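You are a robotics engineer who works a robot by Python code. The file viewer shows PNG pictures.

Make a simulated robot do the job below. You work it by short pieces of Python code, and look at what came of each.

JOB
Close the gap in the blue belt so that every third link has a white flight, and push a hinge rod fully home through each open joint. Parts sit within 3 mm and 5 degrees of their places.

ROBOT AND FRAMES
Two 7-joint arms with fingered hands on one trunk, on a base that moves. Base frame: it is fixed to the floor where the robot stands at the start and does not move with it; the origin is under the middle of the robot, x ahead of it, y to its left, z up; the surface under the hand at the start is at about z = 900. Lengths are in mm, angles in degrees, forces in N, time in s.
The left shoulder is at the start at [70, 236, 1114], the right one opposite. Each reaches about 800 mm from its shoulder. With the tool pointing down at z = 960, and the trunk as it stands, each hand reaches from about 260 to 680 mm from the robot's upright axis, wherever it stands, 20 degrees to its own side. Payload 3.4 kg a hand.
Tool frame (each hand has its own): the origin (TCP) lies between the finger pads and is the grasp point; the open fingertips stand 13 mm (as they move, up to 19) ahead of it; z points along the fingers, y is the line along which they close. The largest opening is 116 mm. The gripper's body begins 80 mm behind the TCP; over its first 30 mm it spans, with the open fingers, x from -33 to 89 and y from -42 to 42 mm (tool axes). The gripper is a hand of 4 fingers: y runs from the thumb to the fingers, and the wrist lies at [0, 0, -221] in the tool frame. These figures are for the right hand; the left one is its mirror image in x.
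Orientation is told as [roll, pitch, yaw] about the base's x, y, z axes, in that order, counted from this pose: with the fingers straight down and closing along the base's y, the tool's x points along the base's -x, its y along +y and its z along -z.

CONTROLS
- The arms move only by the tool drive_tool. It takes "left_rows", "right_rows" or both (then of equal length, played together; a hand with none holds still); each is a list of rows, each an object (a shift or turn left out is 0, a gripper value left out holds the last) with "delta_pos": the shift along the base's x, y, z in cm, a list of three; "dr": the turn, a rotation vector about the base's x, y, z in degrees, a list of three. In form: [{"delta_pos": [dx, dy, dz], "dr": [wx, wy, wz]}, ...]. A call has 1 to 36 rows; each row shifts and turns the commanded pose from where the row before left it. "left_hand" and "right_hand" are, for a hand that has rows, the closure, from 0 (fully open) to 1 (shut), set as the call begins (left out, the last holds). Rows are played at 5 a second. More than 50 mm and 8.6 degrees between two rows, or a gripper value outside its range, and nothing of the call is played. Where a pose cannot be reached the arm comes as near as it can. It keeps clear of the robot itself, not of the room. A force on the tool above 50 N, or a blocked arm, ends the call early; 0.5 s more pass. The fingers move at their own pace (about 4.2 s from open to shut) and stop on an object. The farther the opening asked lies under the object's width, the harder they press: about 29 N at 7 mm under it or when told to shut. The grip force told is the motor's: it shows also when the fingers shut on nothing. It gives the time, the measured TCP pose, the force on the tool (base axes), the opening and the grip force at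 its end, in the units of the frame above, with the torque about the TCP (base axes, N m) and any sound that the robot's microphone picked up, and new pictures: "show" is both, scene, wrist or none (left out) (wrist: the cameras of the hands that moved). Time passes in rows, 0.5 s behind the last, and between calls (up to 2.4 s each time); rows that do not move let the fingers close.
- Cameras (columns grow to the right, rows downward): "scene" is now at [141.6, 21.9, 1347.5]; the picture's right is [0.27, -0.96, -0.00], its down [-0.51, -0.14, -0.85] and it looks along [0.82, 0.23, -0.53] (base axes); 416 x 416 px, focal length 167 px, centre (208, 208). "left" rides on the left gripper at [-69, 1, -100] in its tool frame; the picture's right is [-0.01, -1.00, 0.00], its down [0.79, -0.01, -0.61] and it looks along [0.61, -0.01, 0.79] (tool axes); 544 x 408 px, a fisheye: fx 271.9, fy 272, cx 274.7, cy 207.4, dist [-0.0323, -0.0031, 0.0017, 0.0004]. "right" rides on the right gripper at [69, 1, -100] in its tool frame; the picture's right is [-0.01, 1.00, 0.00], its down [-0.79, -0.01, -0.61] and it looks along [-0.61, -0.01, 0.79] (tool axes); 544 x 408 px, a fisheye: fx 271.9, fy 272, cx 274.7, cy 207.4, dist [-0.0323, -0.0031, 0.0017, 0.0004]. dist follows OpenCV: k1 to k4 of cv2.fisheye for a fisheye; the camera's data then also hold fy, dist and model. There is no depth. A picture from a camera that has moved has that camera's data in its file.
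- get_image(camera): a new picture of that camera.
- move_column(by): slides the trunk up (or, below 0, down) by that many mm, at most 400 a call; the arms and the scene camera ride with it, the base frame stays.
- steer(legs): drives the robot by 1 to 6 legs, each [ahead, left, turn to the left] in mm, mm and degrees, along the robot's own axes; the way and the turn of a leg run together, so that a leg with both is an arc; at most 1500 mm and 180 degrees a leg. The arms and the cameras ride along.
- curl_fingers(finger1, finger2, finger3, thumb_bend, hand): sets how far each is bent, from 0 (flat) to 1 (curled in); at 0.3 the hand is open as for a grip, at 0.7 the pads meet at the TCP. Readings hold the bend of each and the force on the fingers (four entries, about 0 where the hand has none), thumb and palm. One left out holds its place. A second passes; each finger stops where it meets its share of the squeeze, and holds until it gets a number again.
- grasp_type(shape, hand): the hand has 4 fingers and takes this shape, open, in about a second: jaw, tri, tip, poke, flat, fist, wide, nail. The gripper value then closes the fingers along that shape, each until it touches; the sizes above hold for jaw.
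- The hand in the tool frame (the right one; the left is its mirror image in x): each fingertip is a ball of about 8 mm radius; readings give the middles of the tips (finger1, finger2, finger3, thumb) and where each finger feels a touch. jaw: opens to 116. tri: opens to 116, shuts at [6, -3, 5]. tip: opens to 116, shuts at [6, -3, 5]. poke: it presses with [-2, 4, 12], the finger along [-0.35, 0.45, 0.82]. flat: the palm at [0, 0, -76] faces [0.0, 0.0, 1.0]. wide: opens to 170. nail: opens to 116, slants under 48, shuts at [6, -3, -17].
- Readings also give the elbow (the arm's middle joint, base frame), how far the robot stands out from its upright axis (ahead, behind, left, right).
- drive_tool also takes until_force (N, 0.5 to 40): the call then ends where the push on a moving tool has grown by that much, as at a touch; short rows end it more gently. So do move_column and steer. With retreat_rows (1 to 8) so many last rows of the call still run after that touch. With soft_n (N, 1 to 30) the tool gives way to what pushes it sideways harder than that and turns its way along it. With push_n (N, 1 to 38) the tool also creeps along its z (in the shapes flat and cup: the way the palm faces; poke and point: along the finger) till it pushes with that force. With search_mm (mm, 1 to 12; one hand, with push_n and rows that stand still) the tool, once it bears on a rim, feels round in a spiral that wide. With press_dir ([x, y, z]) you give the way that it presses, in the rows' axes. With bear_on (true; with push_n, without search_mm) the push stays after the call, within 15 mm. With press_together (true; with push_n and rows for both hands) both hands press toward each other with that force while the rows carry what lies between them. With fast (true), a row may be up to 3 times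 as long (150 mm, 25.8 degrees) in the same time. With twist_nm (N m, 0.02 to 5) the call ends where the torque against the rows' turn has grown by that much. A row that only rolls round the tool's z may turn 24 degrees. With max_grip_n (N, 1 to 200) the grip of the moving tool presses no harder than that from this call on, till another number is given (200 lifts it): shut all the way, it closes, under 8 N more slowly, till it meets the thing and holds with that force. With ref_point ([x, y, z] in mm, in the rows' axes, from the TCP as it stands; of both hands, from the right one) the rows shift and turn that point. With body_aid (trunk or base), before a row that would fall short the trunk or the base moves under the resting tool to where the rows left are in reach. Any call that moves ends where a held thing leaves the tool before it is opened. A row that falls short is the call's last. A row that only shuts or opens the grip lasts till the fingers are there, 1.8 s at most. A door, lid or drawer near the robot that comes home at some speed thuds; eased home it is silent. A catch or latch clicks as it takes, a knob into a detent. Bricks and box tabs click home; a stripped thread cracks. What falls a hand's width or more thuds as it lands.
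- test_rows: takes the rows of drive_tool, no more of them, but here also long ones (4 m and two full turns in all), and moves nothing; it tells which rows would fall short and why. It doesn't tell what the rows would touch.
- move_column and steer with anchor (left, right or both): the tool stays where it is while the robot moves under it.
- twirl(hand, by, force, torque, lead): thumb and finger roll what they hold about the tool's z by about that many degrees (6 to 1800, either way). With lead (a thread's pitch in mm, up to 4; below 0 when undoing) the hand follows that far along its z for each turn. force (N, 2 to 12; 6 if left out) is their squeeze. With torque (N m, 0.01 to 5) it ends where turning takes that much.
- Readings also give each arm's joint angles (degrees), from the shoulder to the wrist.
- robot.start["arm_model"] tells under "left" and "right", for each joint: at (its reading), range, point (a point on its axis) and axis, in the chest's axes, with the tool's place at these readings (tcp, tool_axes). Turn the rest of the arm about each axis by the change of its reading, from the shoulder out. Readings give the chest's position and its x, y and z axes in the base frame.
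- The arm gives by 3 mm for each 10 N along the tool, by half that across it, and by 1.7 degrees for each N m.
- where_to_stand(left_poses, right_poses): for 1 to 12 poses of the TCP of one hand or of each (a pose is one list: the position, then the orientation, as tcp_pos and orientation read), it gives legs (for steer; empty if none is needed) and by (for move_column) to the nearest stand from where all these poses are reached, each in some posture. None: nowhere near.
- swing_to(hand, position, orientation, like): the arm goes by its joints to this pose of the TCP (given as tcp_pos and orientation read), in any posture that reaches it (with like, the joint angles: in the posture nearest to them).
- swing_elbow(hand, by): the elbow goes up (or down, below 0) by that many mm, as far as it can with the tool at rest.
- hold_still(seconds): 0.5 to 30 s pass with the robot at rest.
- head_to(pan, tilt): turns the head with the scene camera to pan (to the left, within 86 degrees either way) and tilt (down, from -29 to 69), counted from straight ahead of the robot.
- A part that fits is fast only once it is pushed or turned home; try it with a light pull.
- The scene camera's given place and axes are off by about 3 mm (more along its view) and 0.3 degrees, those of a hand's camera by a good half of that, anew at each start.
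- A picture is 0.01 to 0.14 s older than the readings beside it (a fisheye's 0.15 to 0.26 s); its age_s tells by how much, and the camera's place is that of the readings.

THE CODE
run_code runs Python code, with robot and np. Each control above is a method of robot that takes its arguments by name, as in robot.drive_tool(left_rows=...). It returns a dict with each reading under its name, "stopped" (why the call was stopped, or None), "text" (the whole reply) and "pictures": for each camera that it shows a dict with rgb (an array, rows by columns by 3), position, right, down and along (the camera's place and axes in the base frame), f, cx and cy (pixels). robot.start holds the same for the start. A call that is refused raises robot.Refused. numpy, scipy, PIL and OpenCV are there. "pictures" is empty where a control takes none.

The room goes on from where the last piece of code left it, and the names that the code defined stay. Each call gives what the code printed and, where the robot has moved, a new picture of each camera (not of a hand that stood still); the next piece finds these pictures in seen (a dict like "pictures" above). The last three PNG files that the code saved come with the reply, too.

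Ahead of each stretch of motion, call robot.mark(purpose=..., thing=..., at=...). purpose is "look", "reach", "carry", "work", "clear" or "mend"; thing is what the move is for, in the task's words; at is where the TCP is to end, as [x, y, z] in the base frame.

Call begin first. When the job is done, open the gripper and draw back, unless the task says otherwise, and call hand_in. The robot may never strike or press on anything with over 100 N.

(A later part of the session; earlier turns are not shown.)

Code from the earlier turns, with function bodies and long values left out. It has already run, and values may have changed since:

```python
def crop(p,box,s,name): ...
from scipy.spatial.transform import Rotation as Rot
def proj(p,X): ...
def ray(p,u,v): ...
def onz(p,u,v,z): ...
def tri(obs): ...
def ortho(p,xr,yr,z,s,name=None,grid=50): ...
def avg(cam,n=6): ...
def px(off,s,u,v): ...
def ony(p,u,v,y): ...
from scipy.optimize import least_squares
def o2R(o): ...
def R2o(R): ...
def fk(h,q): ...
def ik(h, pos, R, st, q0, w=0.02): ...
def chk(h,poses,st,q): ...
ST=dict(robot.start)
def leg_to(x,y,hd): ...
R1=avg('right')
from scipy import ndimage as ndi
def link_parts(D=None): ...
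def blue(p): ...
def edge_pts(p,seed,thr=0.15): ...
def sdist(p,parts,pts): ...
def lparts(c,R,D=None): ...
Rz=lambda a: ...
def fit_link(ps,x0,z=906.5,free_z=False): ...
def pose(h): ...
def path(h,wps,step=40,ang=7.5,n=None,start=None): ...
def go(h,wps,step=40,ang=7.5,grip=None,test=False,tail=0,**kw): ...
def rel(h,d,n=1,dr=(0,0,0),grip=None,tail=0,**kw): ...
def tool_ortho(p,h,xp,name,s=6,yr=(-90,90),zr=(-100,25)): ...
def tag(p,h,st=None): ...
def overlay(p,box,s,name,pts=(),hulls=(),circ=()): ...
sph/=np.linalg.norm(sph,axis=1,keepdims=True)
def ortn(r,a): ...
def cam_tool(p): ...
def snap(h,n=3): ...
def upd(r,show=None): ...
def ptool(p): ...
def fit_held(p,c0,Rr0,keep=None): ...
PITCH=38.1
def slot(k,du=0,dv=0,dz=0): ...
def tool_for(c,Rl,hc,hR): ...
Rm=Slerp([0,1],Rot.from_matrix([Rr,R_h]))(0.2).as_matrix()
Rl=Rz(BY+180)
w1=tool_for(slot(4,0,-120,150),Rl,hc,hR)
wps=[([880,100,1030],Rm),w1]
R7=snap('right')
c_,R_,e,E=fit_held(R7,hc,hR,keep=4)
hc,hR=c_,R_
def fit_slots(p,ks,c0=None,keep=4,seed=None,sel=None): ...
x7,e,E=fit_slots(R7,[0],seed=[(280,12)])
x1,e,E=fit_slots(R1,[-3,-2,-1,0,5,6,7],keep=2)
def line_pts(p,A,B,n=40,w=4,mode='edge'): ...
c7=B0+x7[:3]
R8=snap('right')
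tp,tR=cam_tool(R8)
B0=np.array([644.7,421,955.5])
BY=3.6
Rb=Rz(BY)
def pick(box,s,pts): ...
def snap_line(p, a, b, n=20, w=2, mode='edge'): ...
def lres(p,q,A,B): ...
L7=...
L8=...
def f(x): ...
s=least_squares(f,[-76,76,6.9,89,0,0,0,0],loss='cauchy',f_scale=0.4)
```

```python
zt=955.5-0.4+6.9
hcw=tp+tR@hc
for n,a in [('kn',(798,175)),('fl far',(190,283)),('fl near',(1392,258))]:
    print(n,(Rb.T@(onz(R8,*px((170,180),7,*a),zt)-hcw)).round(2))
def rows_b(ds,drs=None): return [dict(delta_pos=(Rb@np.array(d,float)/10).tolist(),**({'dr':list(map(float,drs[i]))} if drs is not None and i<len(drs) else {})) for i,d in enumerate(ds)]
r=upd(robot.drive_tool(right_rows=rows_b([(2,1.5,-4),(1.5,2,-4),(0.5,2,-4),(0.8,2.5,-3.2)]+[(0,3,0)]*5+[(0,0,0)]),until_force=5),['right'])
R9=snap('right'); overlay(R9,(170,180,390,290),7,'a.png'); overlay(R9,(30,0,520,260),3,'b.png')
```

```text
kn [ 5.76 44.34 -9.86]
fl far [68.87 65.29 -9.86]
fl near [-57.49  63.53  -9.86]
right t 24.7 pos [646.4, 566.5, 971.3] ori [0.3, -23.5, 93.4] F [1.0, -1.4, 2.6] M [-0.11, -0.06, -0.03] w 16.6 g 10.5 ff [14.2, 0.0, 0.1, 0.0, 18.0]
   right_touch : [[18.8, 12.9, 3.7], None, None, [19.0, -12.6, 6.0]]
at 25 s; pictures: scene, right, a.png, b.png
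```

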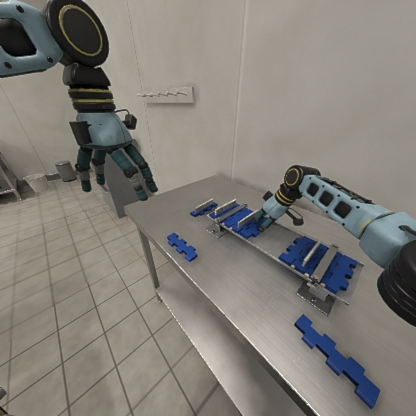

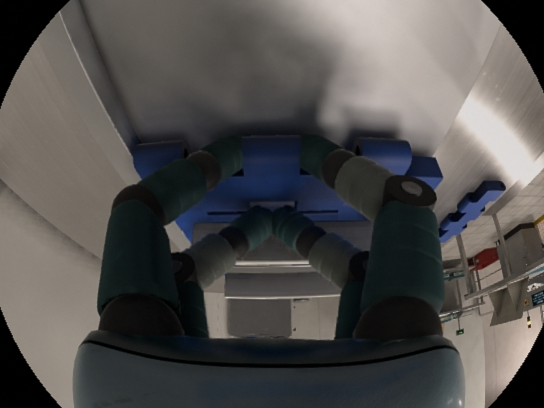

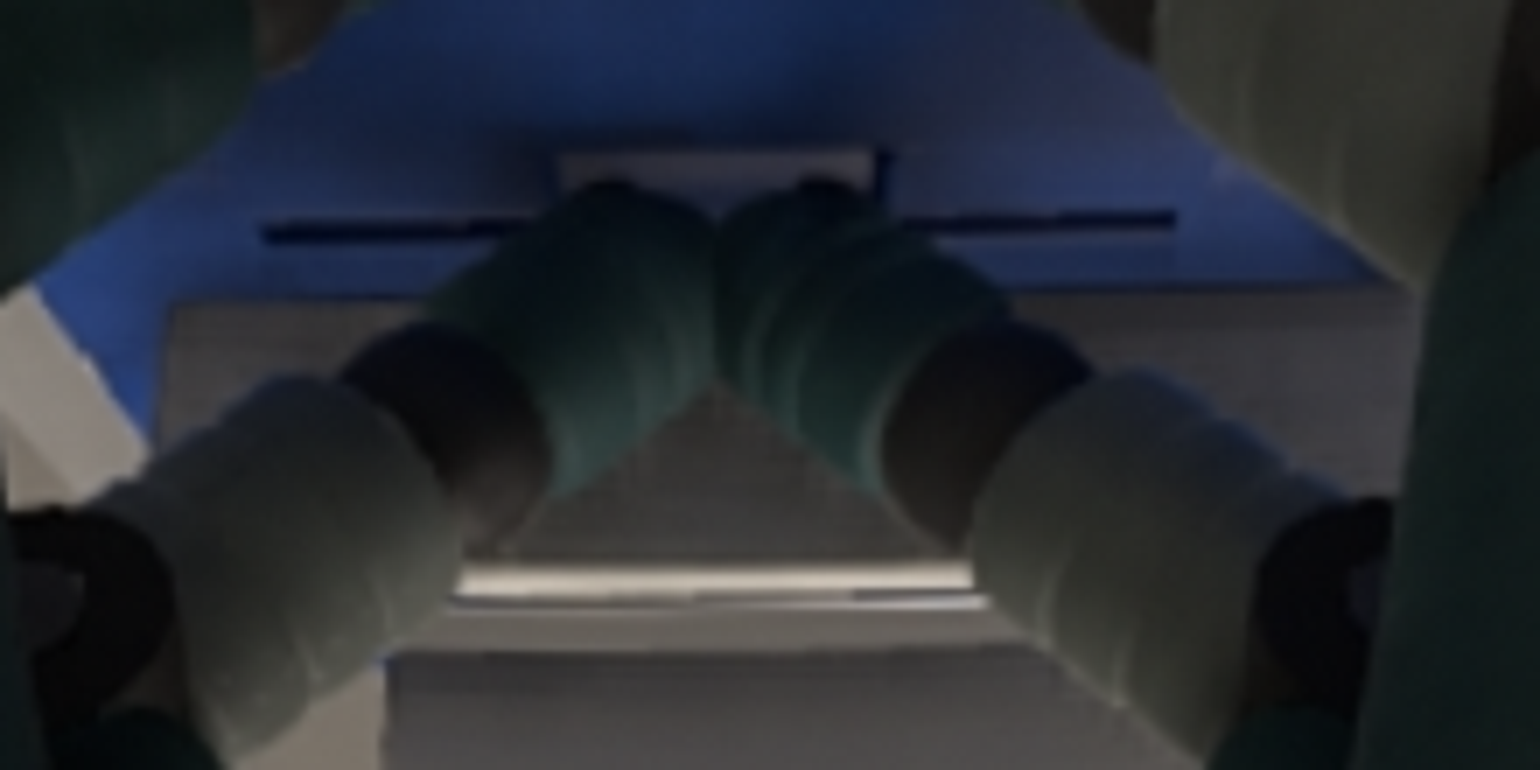

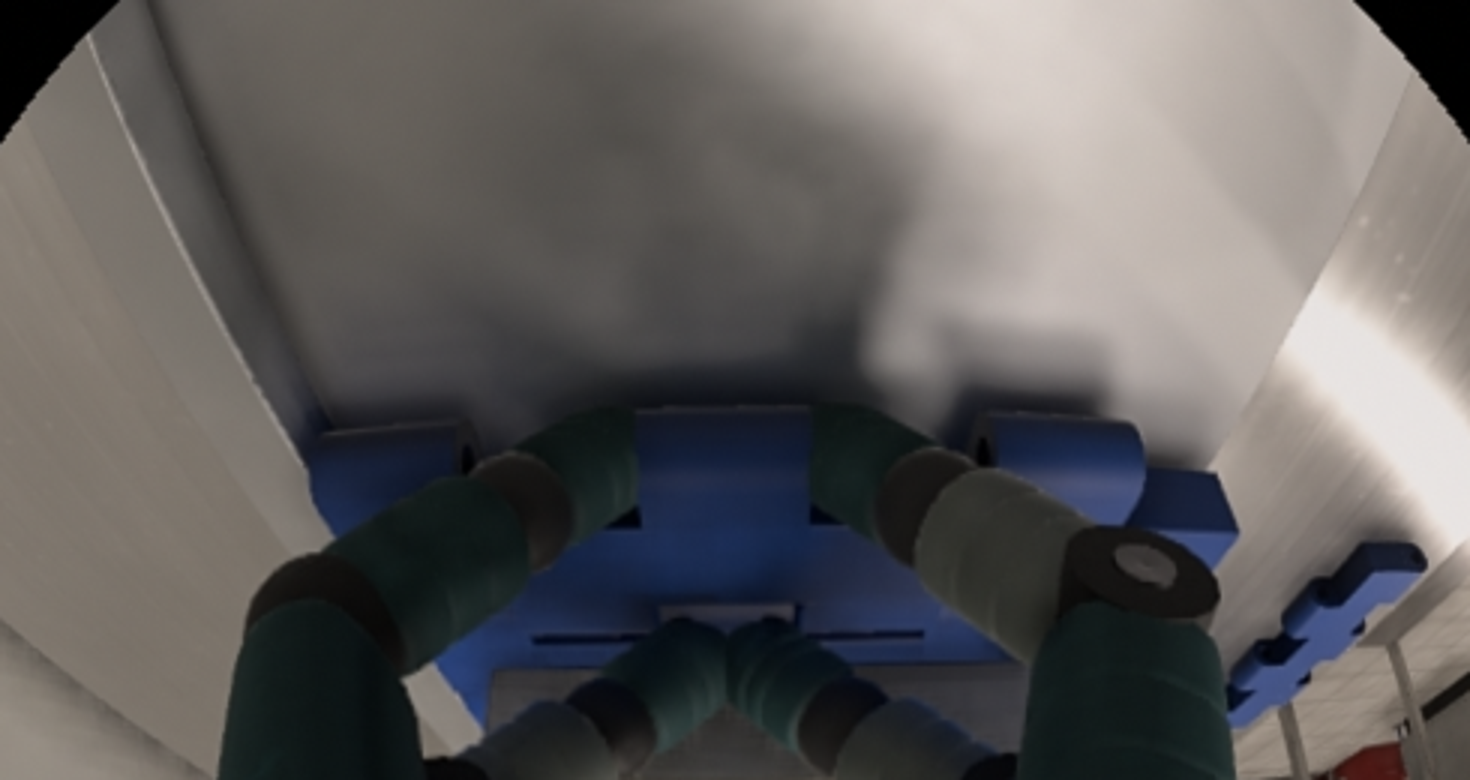

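```python
tp,tR=cam_tool(R9); hcw=tp+tR@hc
for n,a in [('kn',(875,170)),('fl far',(172,302)),('fl near',(1405,287)),('rec far',(262,243)),('rec near',(1176,227)),('own rec',(720,148)),('own tip',(400,221)),('own tip',(1050,214))]:
    print(n,(Rb.T@(onz(R9,*px((170,180),7,*a),hcw[2]+6.9)-hcw)).round(2))
```

```text
kn [ 1.14 14.35  6.9 ]
fl far [60.48 35.57  6.9 ]
fl near [-47.05  35.92   6.9 ]
rec far [49.73 24.8   6.9 ]
rec near [-23.59  24.01   6.9 ]
own rec [12.55 10.89  6.9 ]
own tip [37.71 21.34  6.9 ]
own tip [-12.96  21.54   6.9 ]
at 25 s; pictures: none, as the robot has not moved
```

```python
r=upd(robot.drive_tool(right_rows=rows_b([(0,0.8,0.1)]*3+[(0,0,0)]*2),until_force=4),['right'])
R9=snap('right'); overlay(R9,(170,180,390,290),7,'a.png')
```

```text
right t 25.9 pos [647.1, 569.6, 971.3] ori [0.3, -23.5, 93.4] F [-0.4, -1.2, 3.6] M [-0.08, -0.08, 0.01] w 16.5 g 9.4 ff [14.0, 0.0, 0.0, 0.0, 16.8]
   left_mean force : [0.19, 0.01, -0.18]
   right_mean force : [-0.31, -0.76, 2.66]
   right_touch : [[19.7, 12.4, 5.6], None, None, [21.4, -14.7, 5.9]]
at 26 s; pictures: scene, a.png
```

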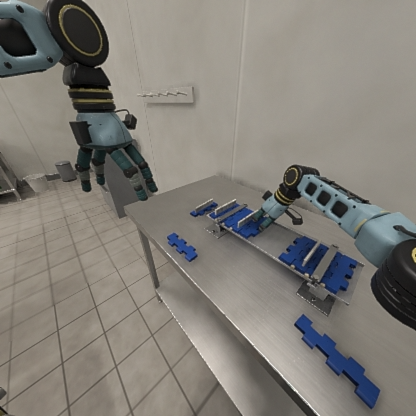

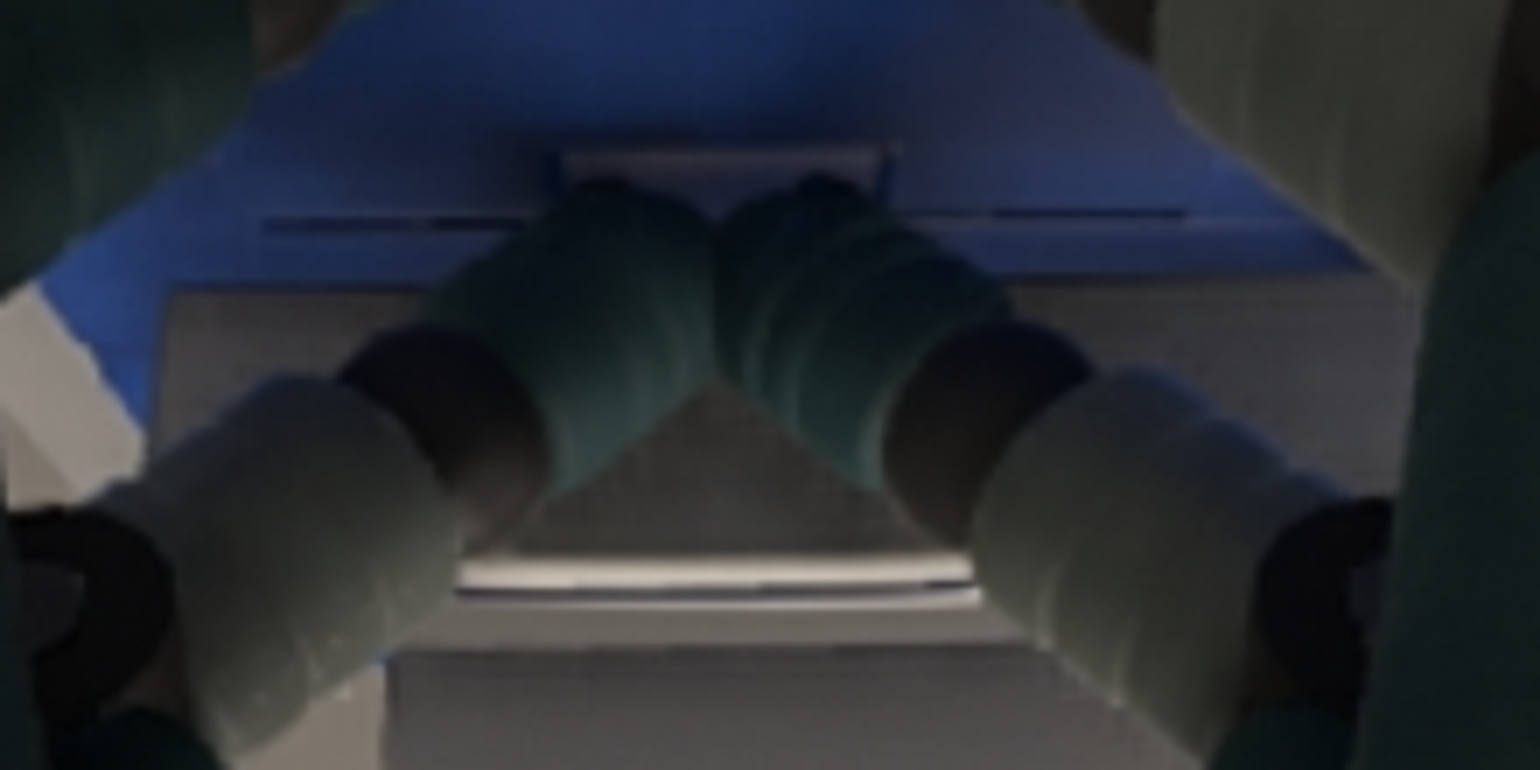

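```python
r=upd(robot.drive_tool(right_rows=rows_b([(0,1,0.1)]*5+[(0,0,0)]*2),until_force=3.5),['right'])
R9=snap('right'); overlay(R9,(170,180,390,290),7,'a.png')
```

```text
STOPPED: stopped in row 5 (right hand): the force on the tool changed by as much as was asked; the commanded pose now lies on the row's line, as far along as the tool got
right t 27.4 pos [646.8, 572.3, 972.9] ori [0.4, -23.5, 93.4] F [0.0, -0.6, -1.6] M [-0.04, -0.03, 0.03] w 16.6 g 11.2 ff [15.0, 0.1, 0.0, 0.1, 14.1]
   right_touch : [[18.5, 12.4, 5.3], None, None, [18.8, -13.3, 4.2]]
at 27 s; pictures: scene, a.png
```

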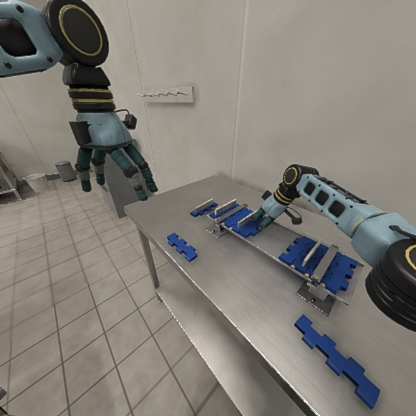

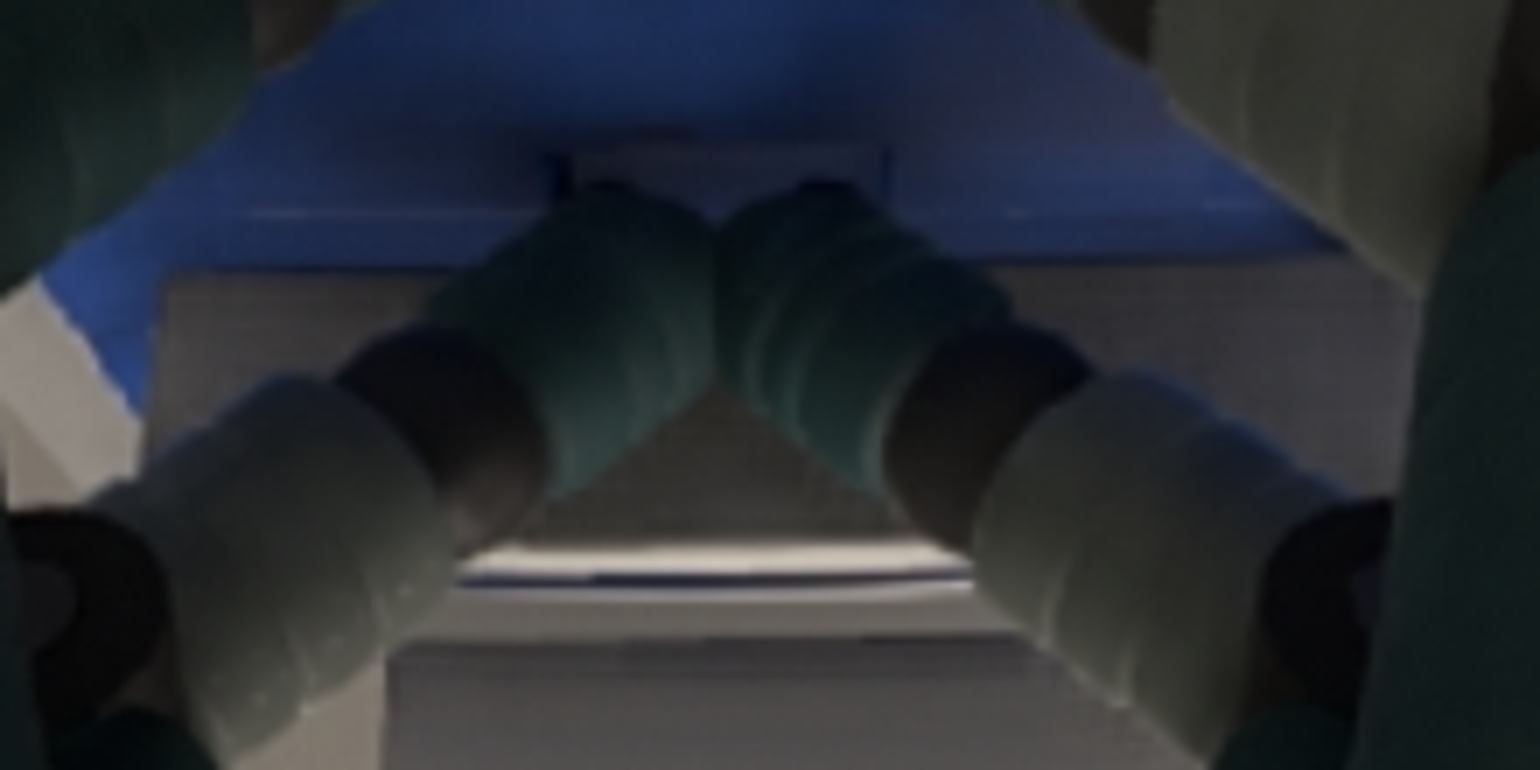

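```python
robot.mark(purpose='clear',thing='plain blue link',at=[650,545,1060])
r=rel('right',[0,0,-1.2],n=1,grip=0.74,tail=5); print(r['right_fingertips'])
p0,Rr=pose('right')
r=go('right',[(p0+[0,-3,18],Rr),(p0+Rb@[0,-20,95],Rr)],step=18,tail=1)
R10=snap('right')
x,e,E=fit_slots(R10,[4],keep=5,seed=proj(R10,[slot(4,12,-5,7)])); print(Rb.T@x[:3],x[3],e,len(E))
ortho(R10,(530,750),(480,680),962,5,'a.png',grid=20)
overlay(R10,(150,30,400,180),6,'b.png',pts=E)
```

```text
right t 29.1 pos [648.4, 572.1, 971.6] ori [0.5, -23.4, 93.4] F [-1.4, -0.5, 0.9] M [-0.03, 0.0, -0.04] w 25.9 g 0.1 ff [0.5, 0.0, 0.0, 0.0, 1.8]
   left_mean force : [-0.06, 0.21, 0.17]
   right_mean force : [-0.42, -0.49, 1.53]
   right_touch : [[17.7, 12.9, 3.8], None, None, [21.4, -20.0, 11.3]]
[[18.5, 18.6, 3.4], [-19.2, 12.0, 1.8], [-19.9, -11.2, 1.9], [18.3, -21.0, 3.5]]
right t 31.0 pos [647.3, 549.9, 1067.0] ori [0.5, -23.4, 93.4] F [-0.5, 0.8, 0.4] M [0.0, 0.04, 0.02] w 30.7 g 0.0 ff [0.0, 0.0, 0.0, 0.0, 0.0]
[2.5138289  3.20953726 0.09028352] -0.03580814099336441 0.18049959650413427 311
at 31 s; pictures: scene, right, a.png, b.png
```

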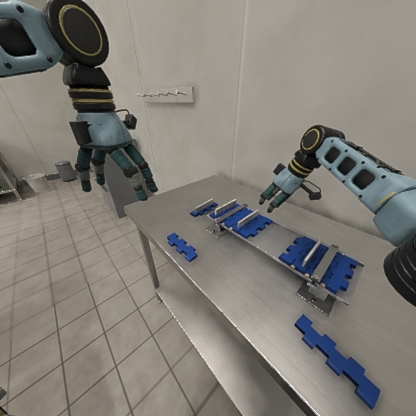

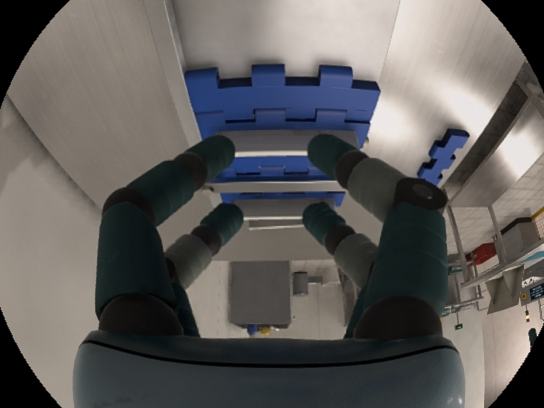

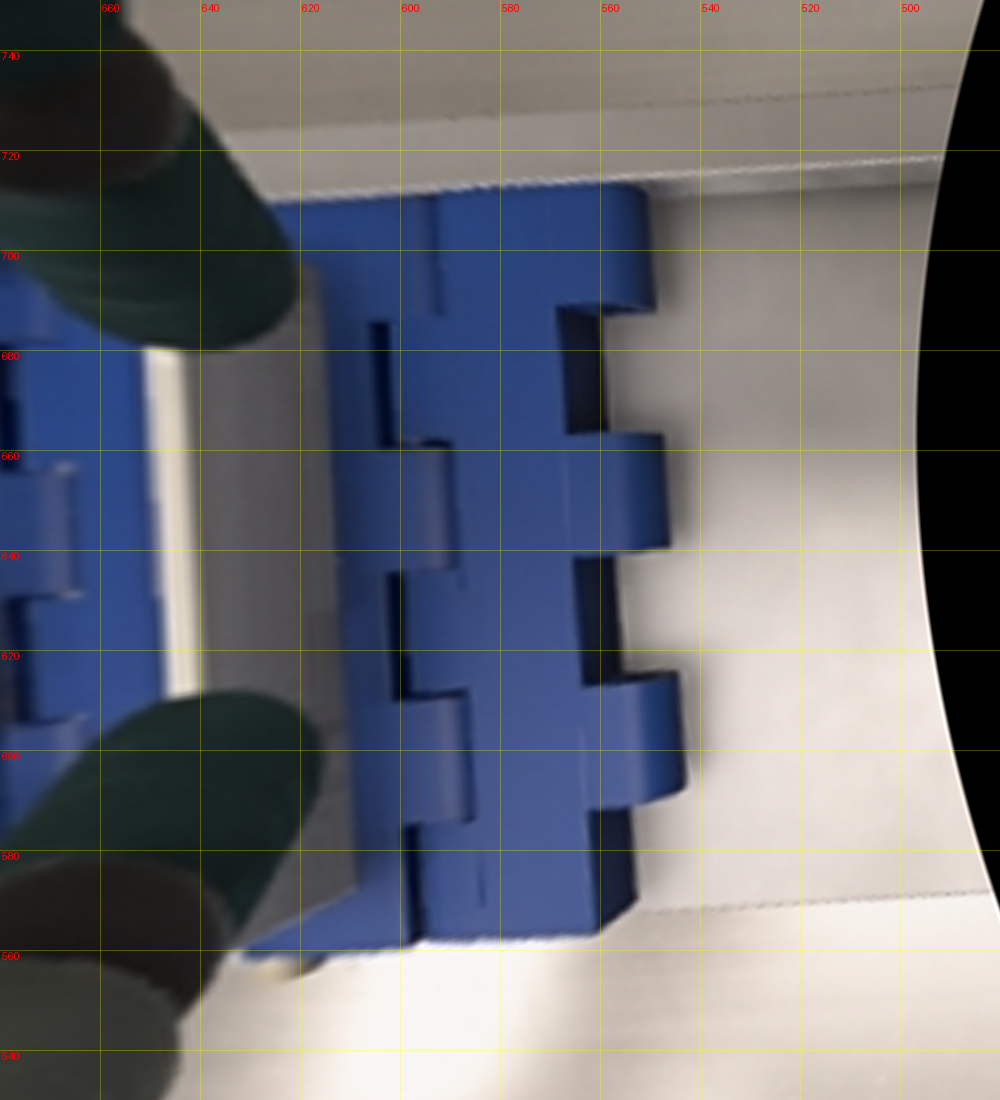

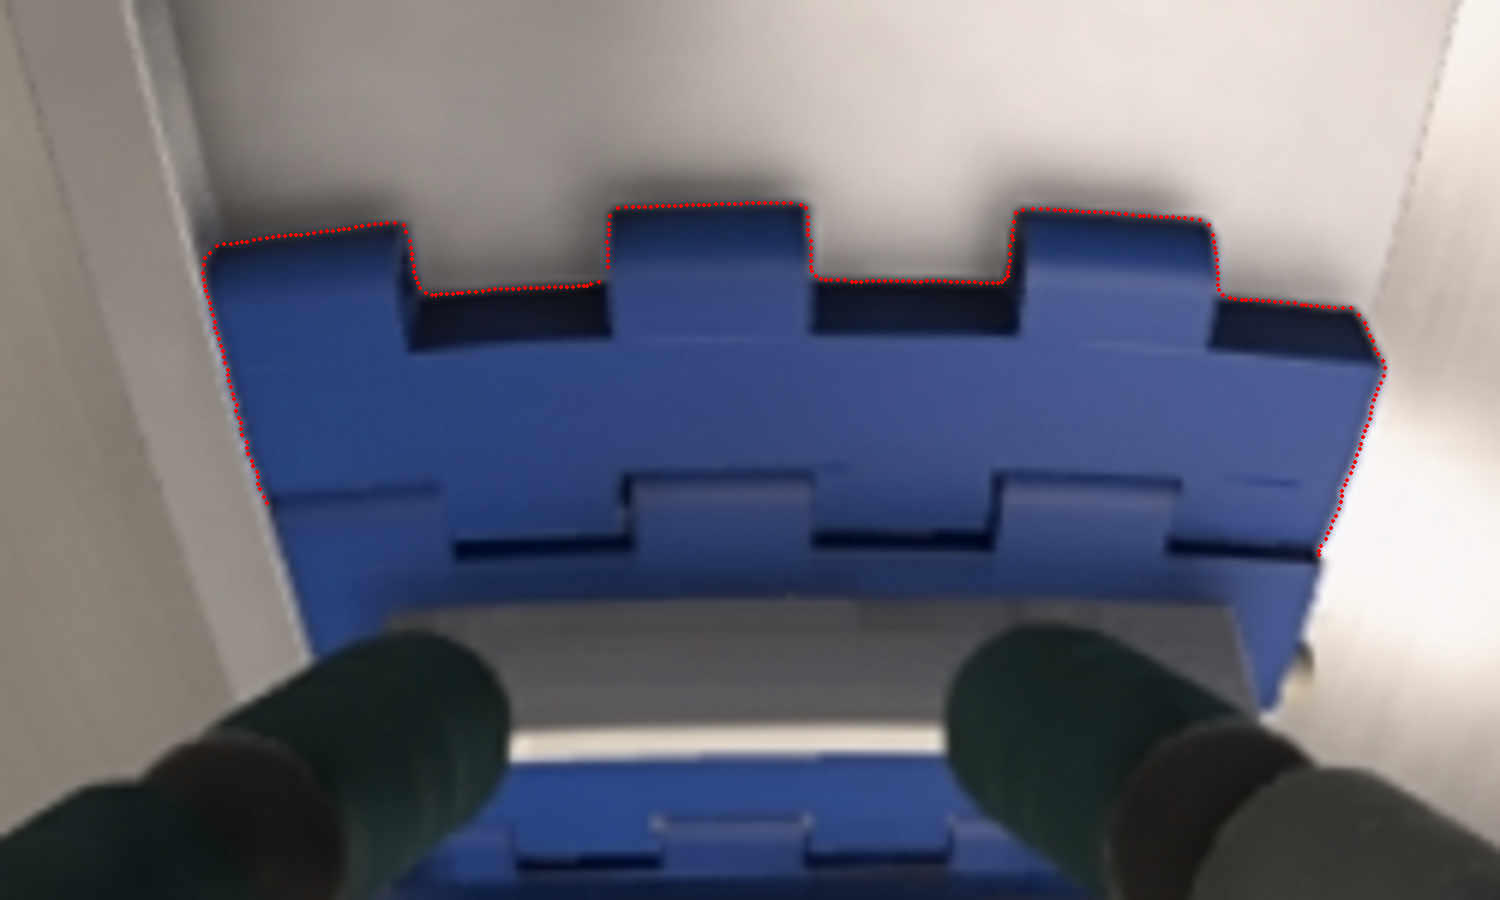

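```python
LA=np.array([471,249.5,906.5]); YA=86.4; LB=np.array([390.5,714,906.5]); YB=96.5
PIN={'right':np.array([19,0,5.]),'left':np.array([-19,0,5.])}
def grasp_pose(h,c,yaw,dz):
    R=o2R([0,-25,yaw-90]) if h=='right' else o2R([0,25,yaw+90])
    return c+Rz(yaw)@[-12.63,20.5,3.5+dz]-R@PIN[h],R
S2=(55,475,0)
x0,y0,h0=ST['robot x, y, heading']
pA,RA=grasp_pose('right',LA,YA,150); pA=pA+[20,0,0]
Tr=Rz(h0-S2[2]); pre=Tr@(pA-[S2[0],S2[1],0])+[x0,y0,0]; print(pre)
robot.mark(purpose='reach',thing='near plain blue link',at=grasp_pose('right',LA,YA,0)[0].round().tolist())
r=go('right',[(pre,Tr@RA)]); print(r['right_joint angles'],r['right_elbow'])
pB,RB=grasp_pose('left',LB,YB,70)
robot.mark(purpose='reach',thing='left plain blue link',at=grasp_pose('left',LB,YB,0)[0].round().tolist())
upd(robot.grasp_type(shape='tip',hand='left'))
r=upd(robot.swing_to(hand='left',position=pB.tolist(),orientation=R2o(RB).tolist(),like=[95,62,-82,105,88,-75,-70]),['left']); print(r['left_joint angles'],r['left_elbow'])
```

```text
[ 568.78503433  253.87502059 1072.56128591]
right t 34.2 pos [569.7, 254.8, 1071.4] ori [0.1, -25.1, 31.4] F [0.1, 0.1, -0.1] M [-0.01, -0.03, -0.03] w 30.7 g 0.0 ff [0.0, 0.0, 0.0, 0.0, 0.1]
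[138.9, 67.4, -109.2, 128.0, 98.1, -88.1, -27.6] [493.4, -89.0, 1204.5]
left t 38.3 pos [385.2, 701.1, 992.5] ori [0.2, 25.2, -173.5] F [0.3, 0.5, 0.3] M [0.01, 0.03, 0.01] w 115.8 g 0.1 ff [0.0, 0.0, 0.0, 0.0, 0.0]
[91.6, 62.1, -78.1, 106.6, 87.7, -78.4, -73.8] [-2.1, 712.5, 1122.6]
at 38 s; pictures: scene, right, left
```

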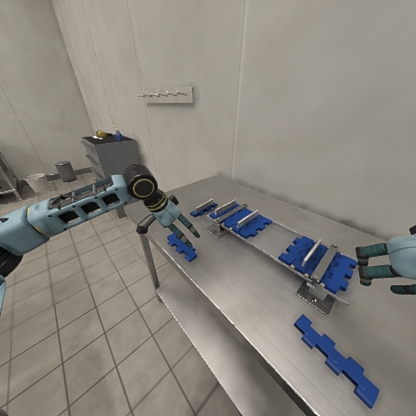

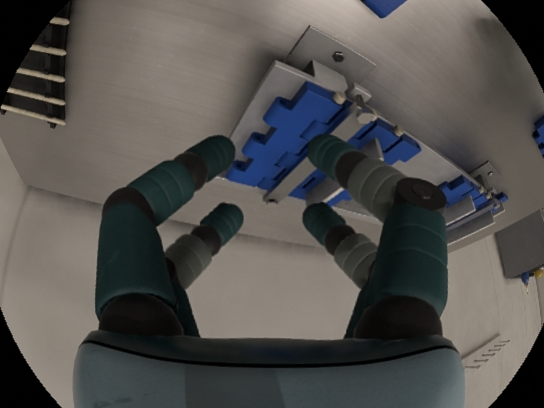

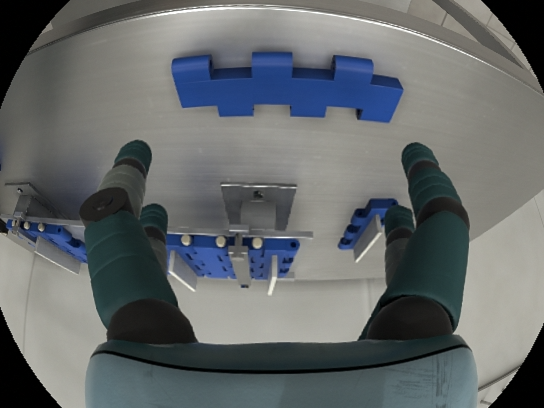

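```python
def link_err(h,c,yaw,dz):
    p=snap(h); tp,tR=cam_tool(p); x,e=fit_link([p],(c[0],c[1],yaw),free_z=True)
    g,R=grasp_pose(h,np.array([x[0],x[1],x[3]]),x[2],dz); dr=np.degrees(Rot.from_matrix(R@tR.T).as_rotvec())
    print('link',x,e,'move',(g-tp).round(2),dr.round(2)); return g-tp,dr,p
d,dr,L2=link_err('left',LB,YB,19)
r=rel('left',d,n=14,dr=dr,grip=0.735,tail=1); print(r['left_fingertips'])
d,dr,L3=link_err('left',LB,YB,0); tp,tR=cam_tool(L3)
overlay(L3,(120,70,440,240),4.5,'a.png',hulls=[(t+8*sph)@tR.T+tp for t in L3['tips']])
overlay(L2,(150,170,420,310),5.5,'b.png')
```

```text
link [390.24 711.63  96.61 907.4 ] 0.11 move [ -1.69  -3.72 -50.61] [0.31 0.12 0.14]
left t 42.2 pos [385.6, 696.7, 941.9] ori [0.0, 24.8, -173.5] F [0.1, -0.1, 0.5] M [-0.02, -0.04, -0.01] w 30.8 g 0.2 ff [0.0, 0.0, 0.0, 0.0, 0.1]
[[-19.1, 23.8, 3.7], [19.8, 23.1, 3.9], [19.5, -23.3, 4.3], [-19.7, -23.0, 4.7]]
link [391.91 711.35  96.62 908.1 ] 0.17 move [ -0.22   0.87 -19.17] [-0.02 -0.16  0.17]
at 42 s; pictures: scene, left, a.png, b.png
```

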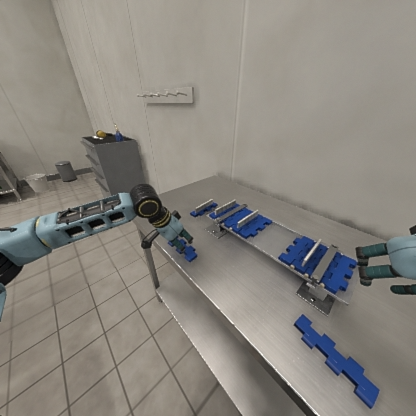

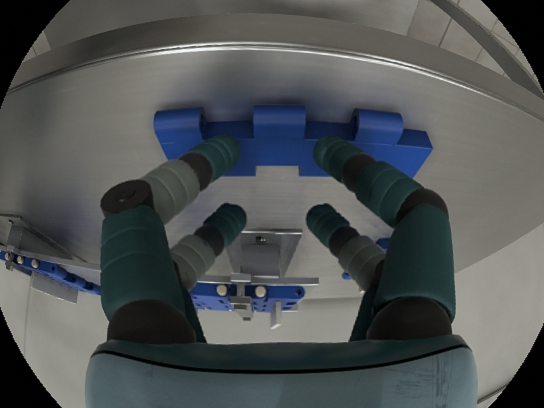

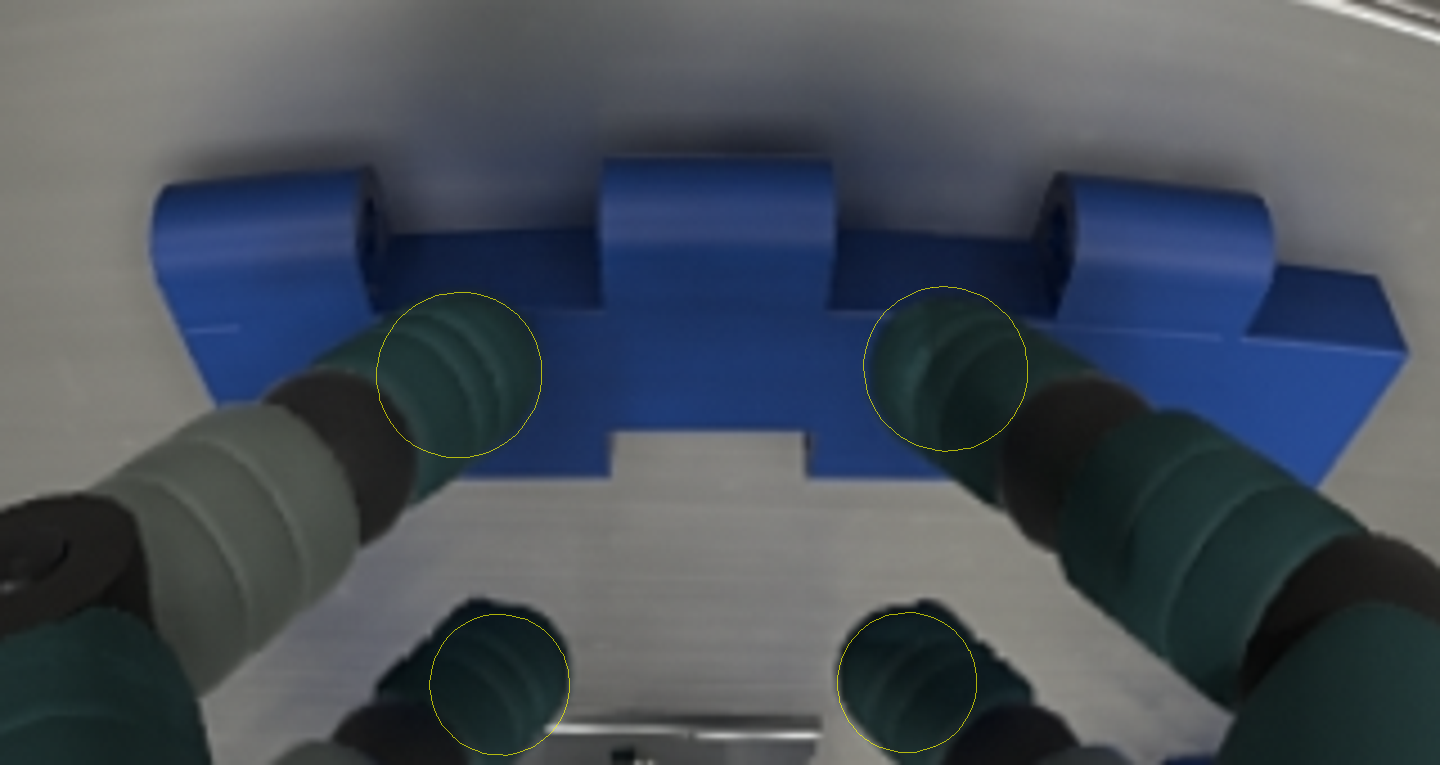

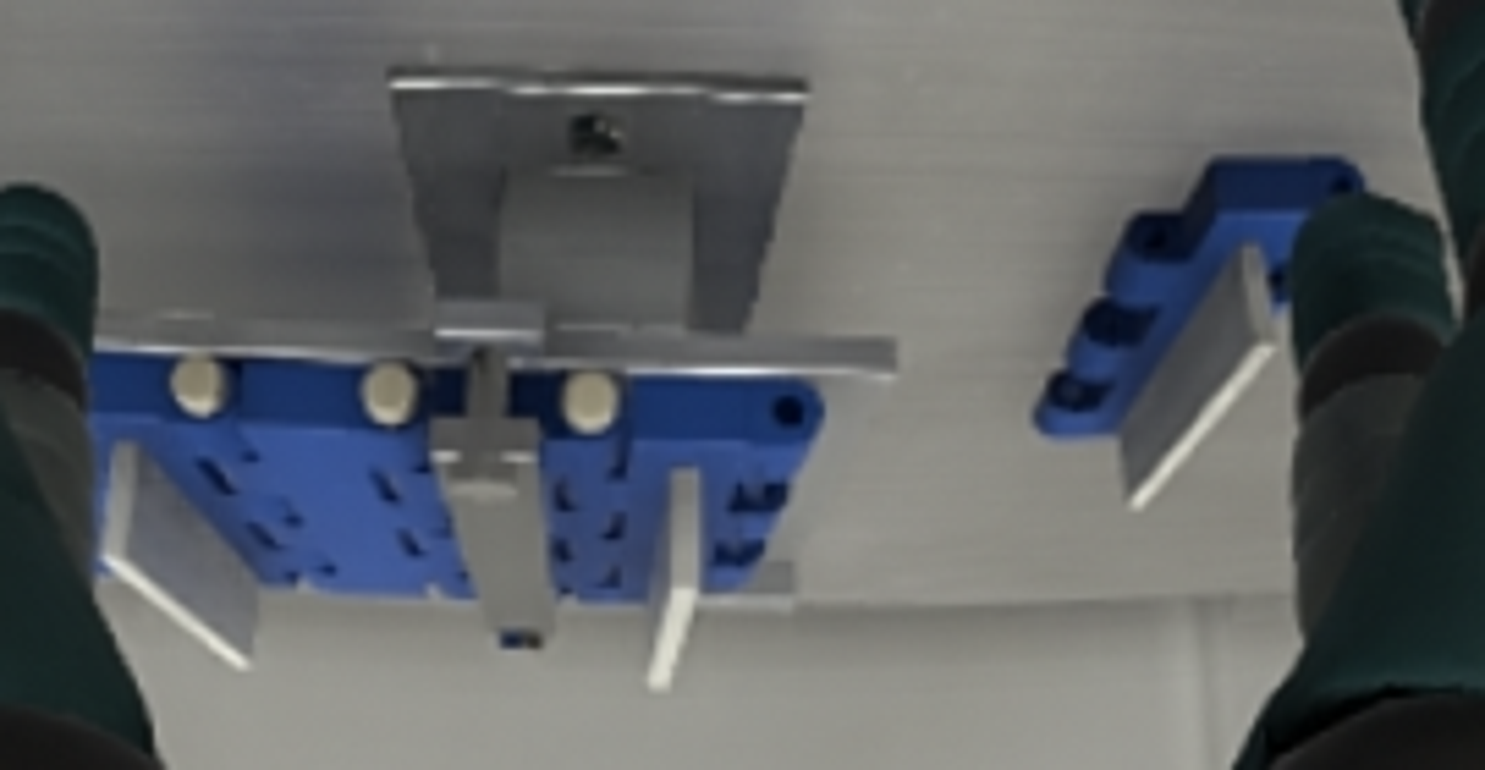

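```python
r=rel('left',d+[0,0.3,-0.3],n=8,until_force=5,tail=1); print(r['left_fingertips'])
d,dr,L4=link_err('left',LB,YB,0)
if abs(d[2])<2.5 and np.hypot(*d[:2])<2.5:
    r=rel('left',[0,d[1],0],n=1,grip=0.88,tail=5,max_grip_n=25); print(r['left_fingertips'])
    robot.mark(purpose='carry',thing='left plain blue link',at=[630,465,972])
    r=rel('left',[0,0,30],n=3,tail=1)
L5=snap('left'); tp,tR=cam_tool(L5)
Rr0=tR.T@Rz(96.6); c0=np.array([-19,0,3.6])-Rr0@[-12.63,20.5,2]
lc,lR,e,E=fit_held(L5,c0,Rr0,keep=7)
print(lc,e,Rot.from_matrix(tR@lR).as_euler('xyz',degrees=True),lR.T@([-19,0,3.6]-lc))
overlay(ptool(L5),(110,90,450,250),4.4,'a.png',pts=E,hulls=lparts(lc,lR)[6:])
```

```text
left t 44.2 pos [385.8, 697.1, 923.1] ori [0.0, 24.8, -173.5] F [0.1, -0.1, -0.1] M [-0.05, 0.0, -0.03] w 30.8 g 0.0 ff [0.0, 0.0, 0.0, 0.1, 0.0]
[[-19.1, 23.8, 3.7], [19.8, 23.1, 3.9], [19.5, -23.3, 4.3], [-19.7, -23.0, 4.7]]
link [390.29 711.34  96.53 906.62] 0.33 move [-0.69  1.23 -1.54] [-0.07 -0.23  0.08]
left t 45.5 pos [384.4, 698.7, 922.1] ori [0.0, 24.9, -173.5] F [0.0, -0.5, -0.4] M [-0.01, 0.02, -0.02] w 18.7 g 20.1 ff [20.4, 0.0, 0.0, 0.1, 20.4]
   left_mean force : [-0.17, -0.15, -0.06]
   left_touch : [[-19.5, 13.3, 4.0], None, None, [-18.9, -11.8, 2.9]]
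   right_mean force : [0.04, -0.14, 0.05]
[[-18.8, 17.7, 4.1], [18.7, 4.8, -0.4], [19.3, -5.1, 0.2], [-18.8, -16.1, 3.4]]
left t 46.9 pos [384.9, 700.4, 954.6] ori [0.0, 24.9, -173.5] F [0.1, 0.6, -0.1] M [-0.02, 0.0, 0.01] w 17.1 g 14.2 ff [14.7, 0.0, 0.0, 0.0, 15.1]
   left_touch : [[-17.8, 12.8, 5.1], None, None, [-18.3, -11.1, 4.0]]
[ -2.821987   -11.96443616  14.78153941] 0.20167845737901757 [-3.34799097e+00 -2.83394245e-02  9.67623514e+01] [-11.86942384  19.21031105   4.47027827]
at 47 s; pictures: scene, left, a.png
```

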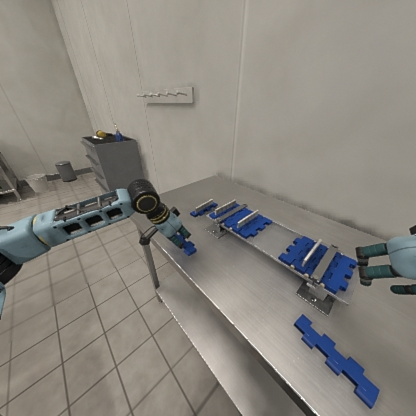

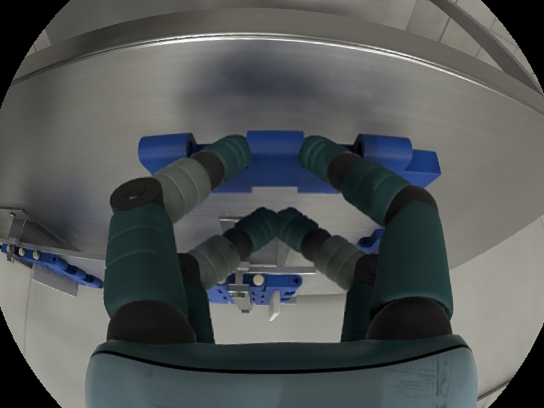

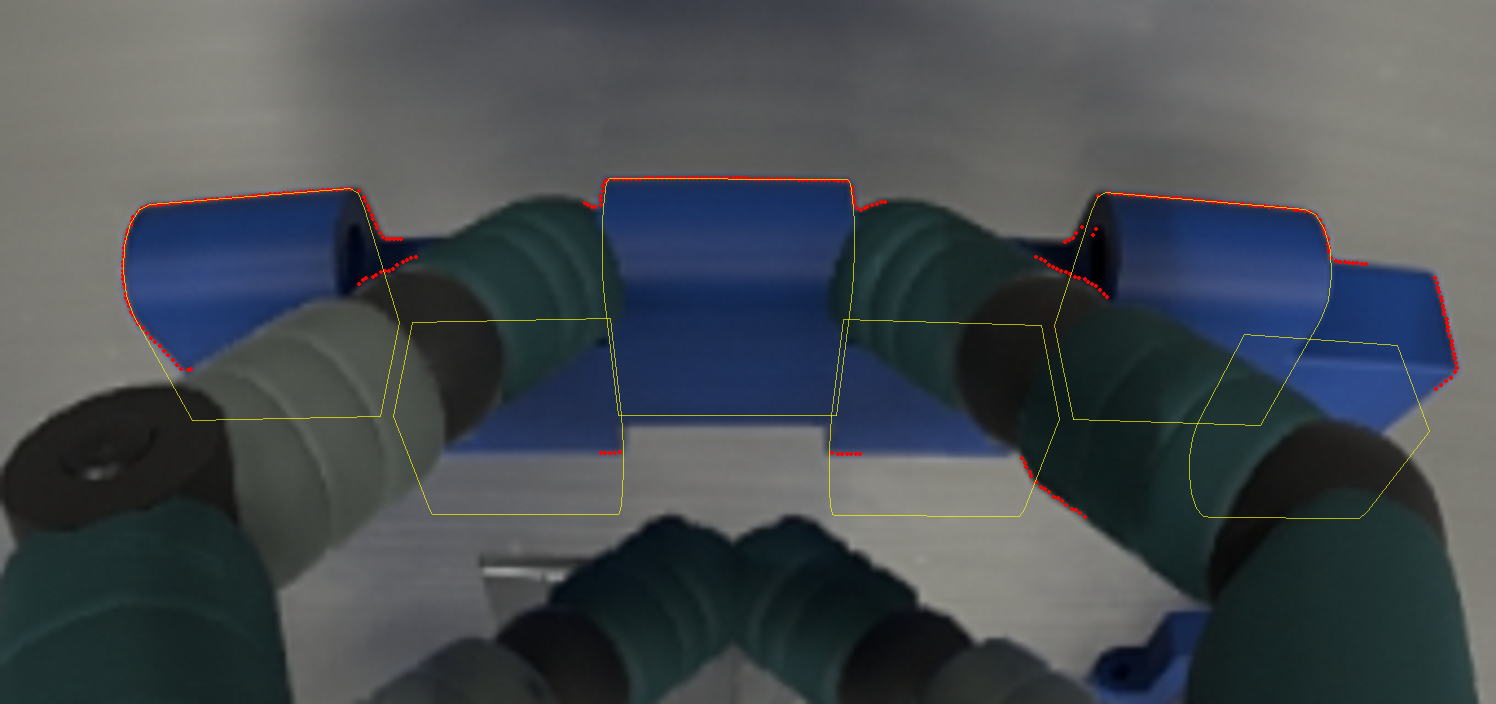

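```python
Rr0=tR.T@Rz(96.6)@Rot.from_euler('x',11,degrees=True).as_matrix(); c0=np.array([-19,0,3.6])-Rr0@[-12,20,4.5]
lc,lR,e,E=fit_held(L5,c0,Rr0,keep=6)
print(lc,e,Rot.from_matrix(tR@lR).as_euler('xyz',degrees=True),lR.T@([-19,0,3.6]-lc))
r=upd(robot.hold_still(seconds=2),['left'])
L6=snap('left')
lc,lR,e,E=fit_held(L6,lc,lR,keep=8)
print(lc,e,Rot.from_matrix(tR@lR).as_euler('xyz',degrees=True),lR.T@([-19,0,3.6]-lc))
overlay(ptool(L6),(110,90,450,250),4.4,'a.png',pts=E,hulls=lparts(lc,lR)[6:])
```

```text
[ -4.94993396 -11.91710301  18.70280848] 0.13711506117962813 [ 9.79148809e+00 -1.41777095e-02  9.67011912e+01] [-11.84452825  20.19102805   4.42109274]
left t 48.9 pos [384.9, 700.4, 954.5] ori [0.0, 24.8, -173.5] F [0.2, 0.3, -0.8] M [0.0, 0.01, 0.0] w 17.1 g 13.1 ff [13.7, 0.0, 0.0, 0.0, 14.3]
   left_mean force : [-0.14, 0.11, -0.66]
   left_touch : [[-18.2, 13.1, 5.5], None, None, [-18.7, -12.5, 4.4]]
   right_mean force : [-0.07, 0.04, 0.06]
[ -5.34685047 -12.24473106  19.03202489] 0.16359354891355338 [10.47530517  0.45695324 96.95656801] [-12.15597832  20.14540935   4.56990111]
at 49 s; pictures: scene, a.png
```

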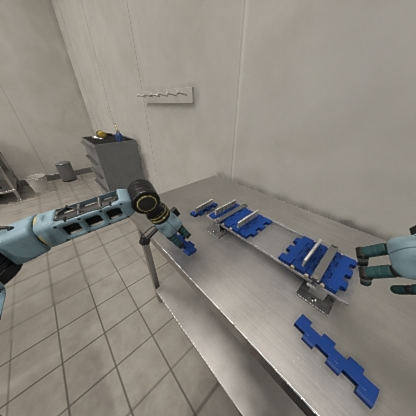

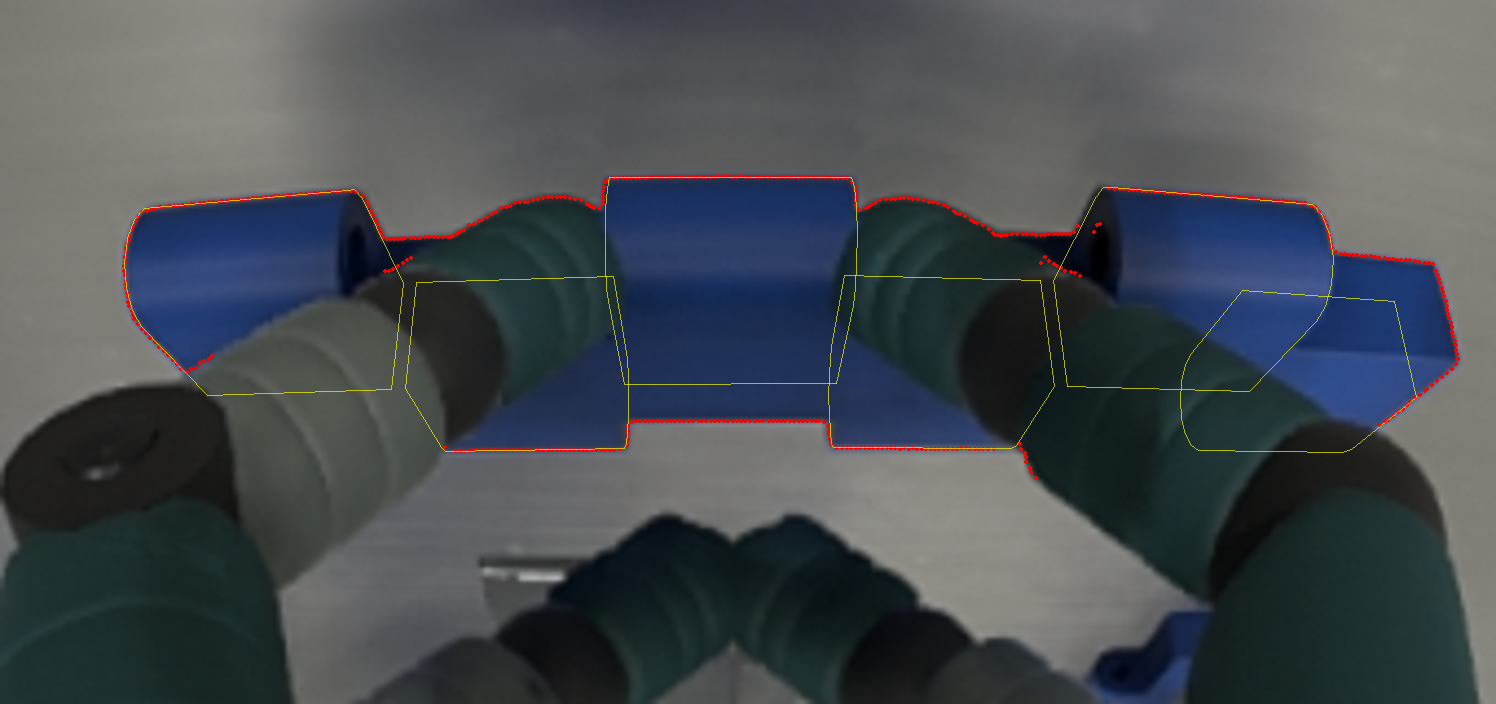

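```python
robot.mark(purpose='mend',thing='left plain blue link',at=[385,699,920])
rows=[dict(delta_pos=[0,0,-0.5])]*5+[dict(delta_pos=[0,0,-0.15])]*4+[{}]
r=upd(robot.drive_tool(left_rows=rows,until_force=5),['left'])
r=rel('left',[0,0,0],n=5,grip=0.76,push_n=4,press_dir=[0,0,-1]); print(r['left_fingertips'])
d,dr,L7=link_err('left',LB,YB,0)
overlay(L7,(110,90,450,250),4.4,'a.png')
```

```text
left t 51.0 pos [385.5, 698.3, 922.5] ori [-0.1, 24.9, -173.5] F [0.5, 0.5, -0.6] M [0.02, -0.02, -0.03] w 17.1 g 12.3 ff [12.2, 0.1, 0.0, 0.0, 12.6]
   left_touch : [[-19.3, 13.4, 4.6], None, None, [-18.1, -11.0, 4.9]]
left t 52.9 pos [385.6, 698.6, 921.9] ori [-0.1, 24.9, -173.5] F [0.9, 0.3, 4.1] M [0.01, 0.06, -0.03] w 28.5 g 0.1 ff [2.5, 0.0, 0.0, 0.1, 1.6]
   left_mean force : [0.21, 0.11, 2.05]
   left_touch : [[-23.3, 23.1, 12.4], None, None, [-23.6, -23.4, 12.6]]
   right_mean force : [-0.09, 0.25, 0.04]
[[-18.4, 20.7, 3.8], [19.1, 20.9, 4.8], [18.3, -21.2, 5.3], [-18.8, -21.8, 3.4]]
link [390.92 711.6   97.31 908.43] 0.38 move [-0.88 -0.58  1.11] [-0.07 -0.14  0.91]
at 53 s; pictures: scene, left, a.png
```

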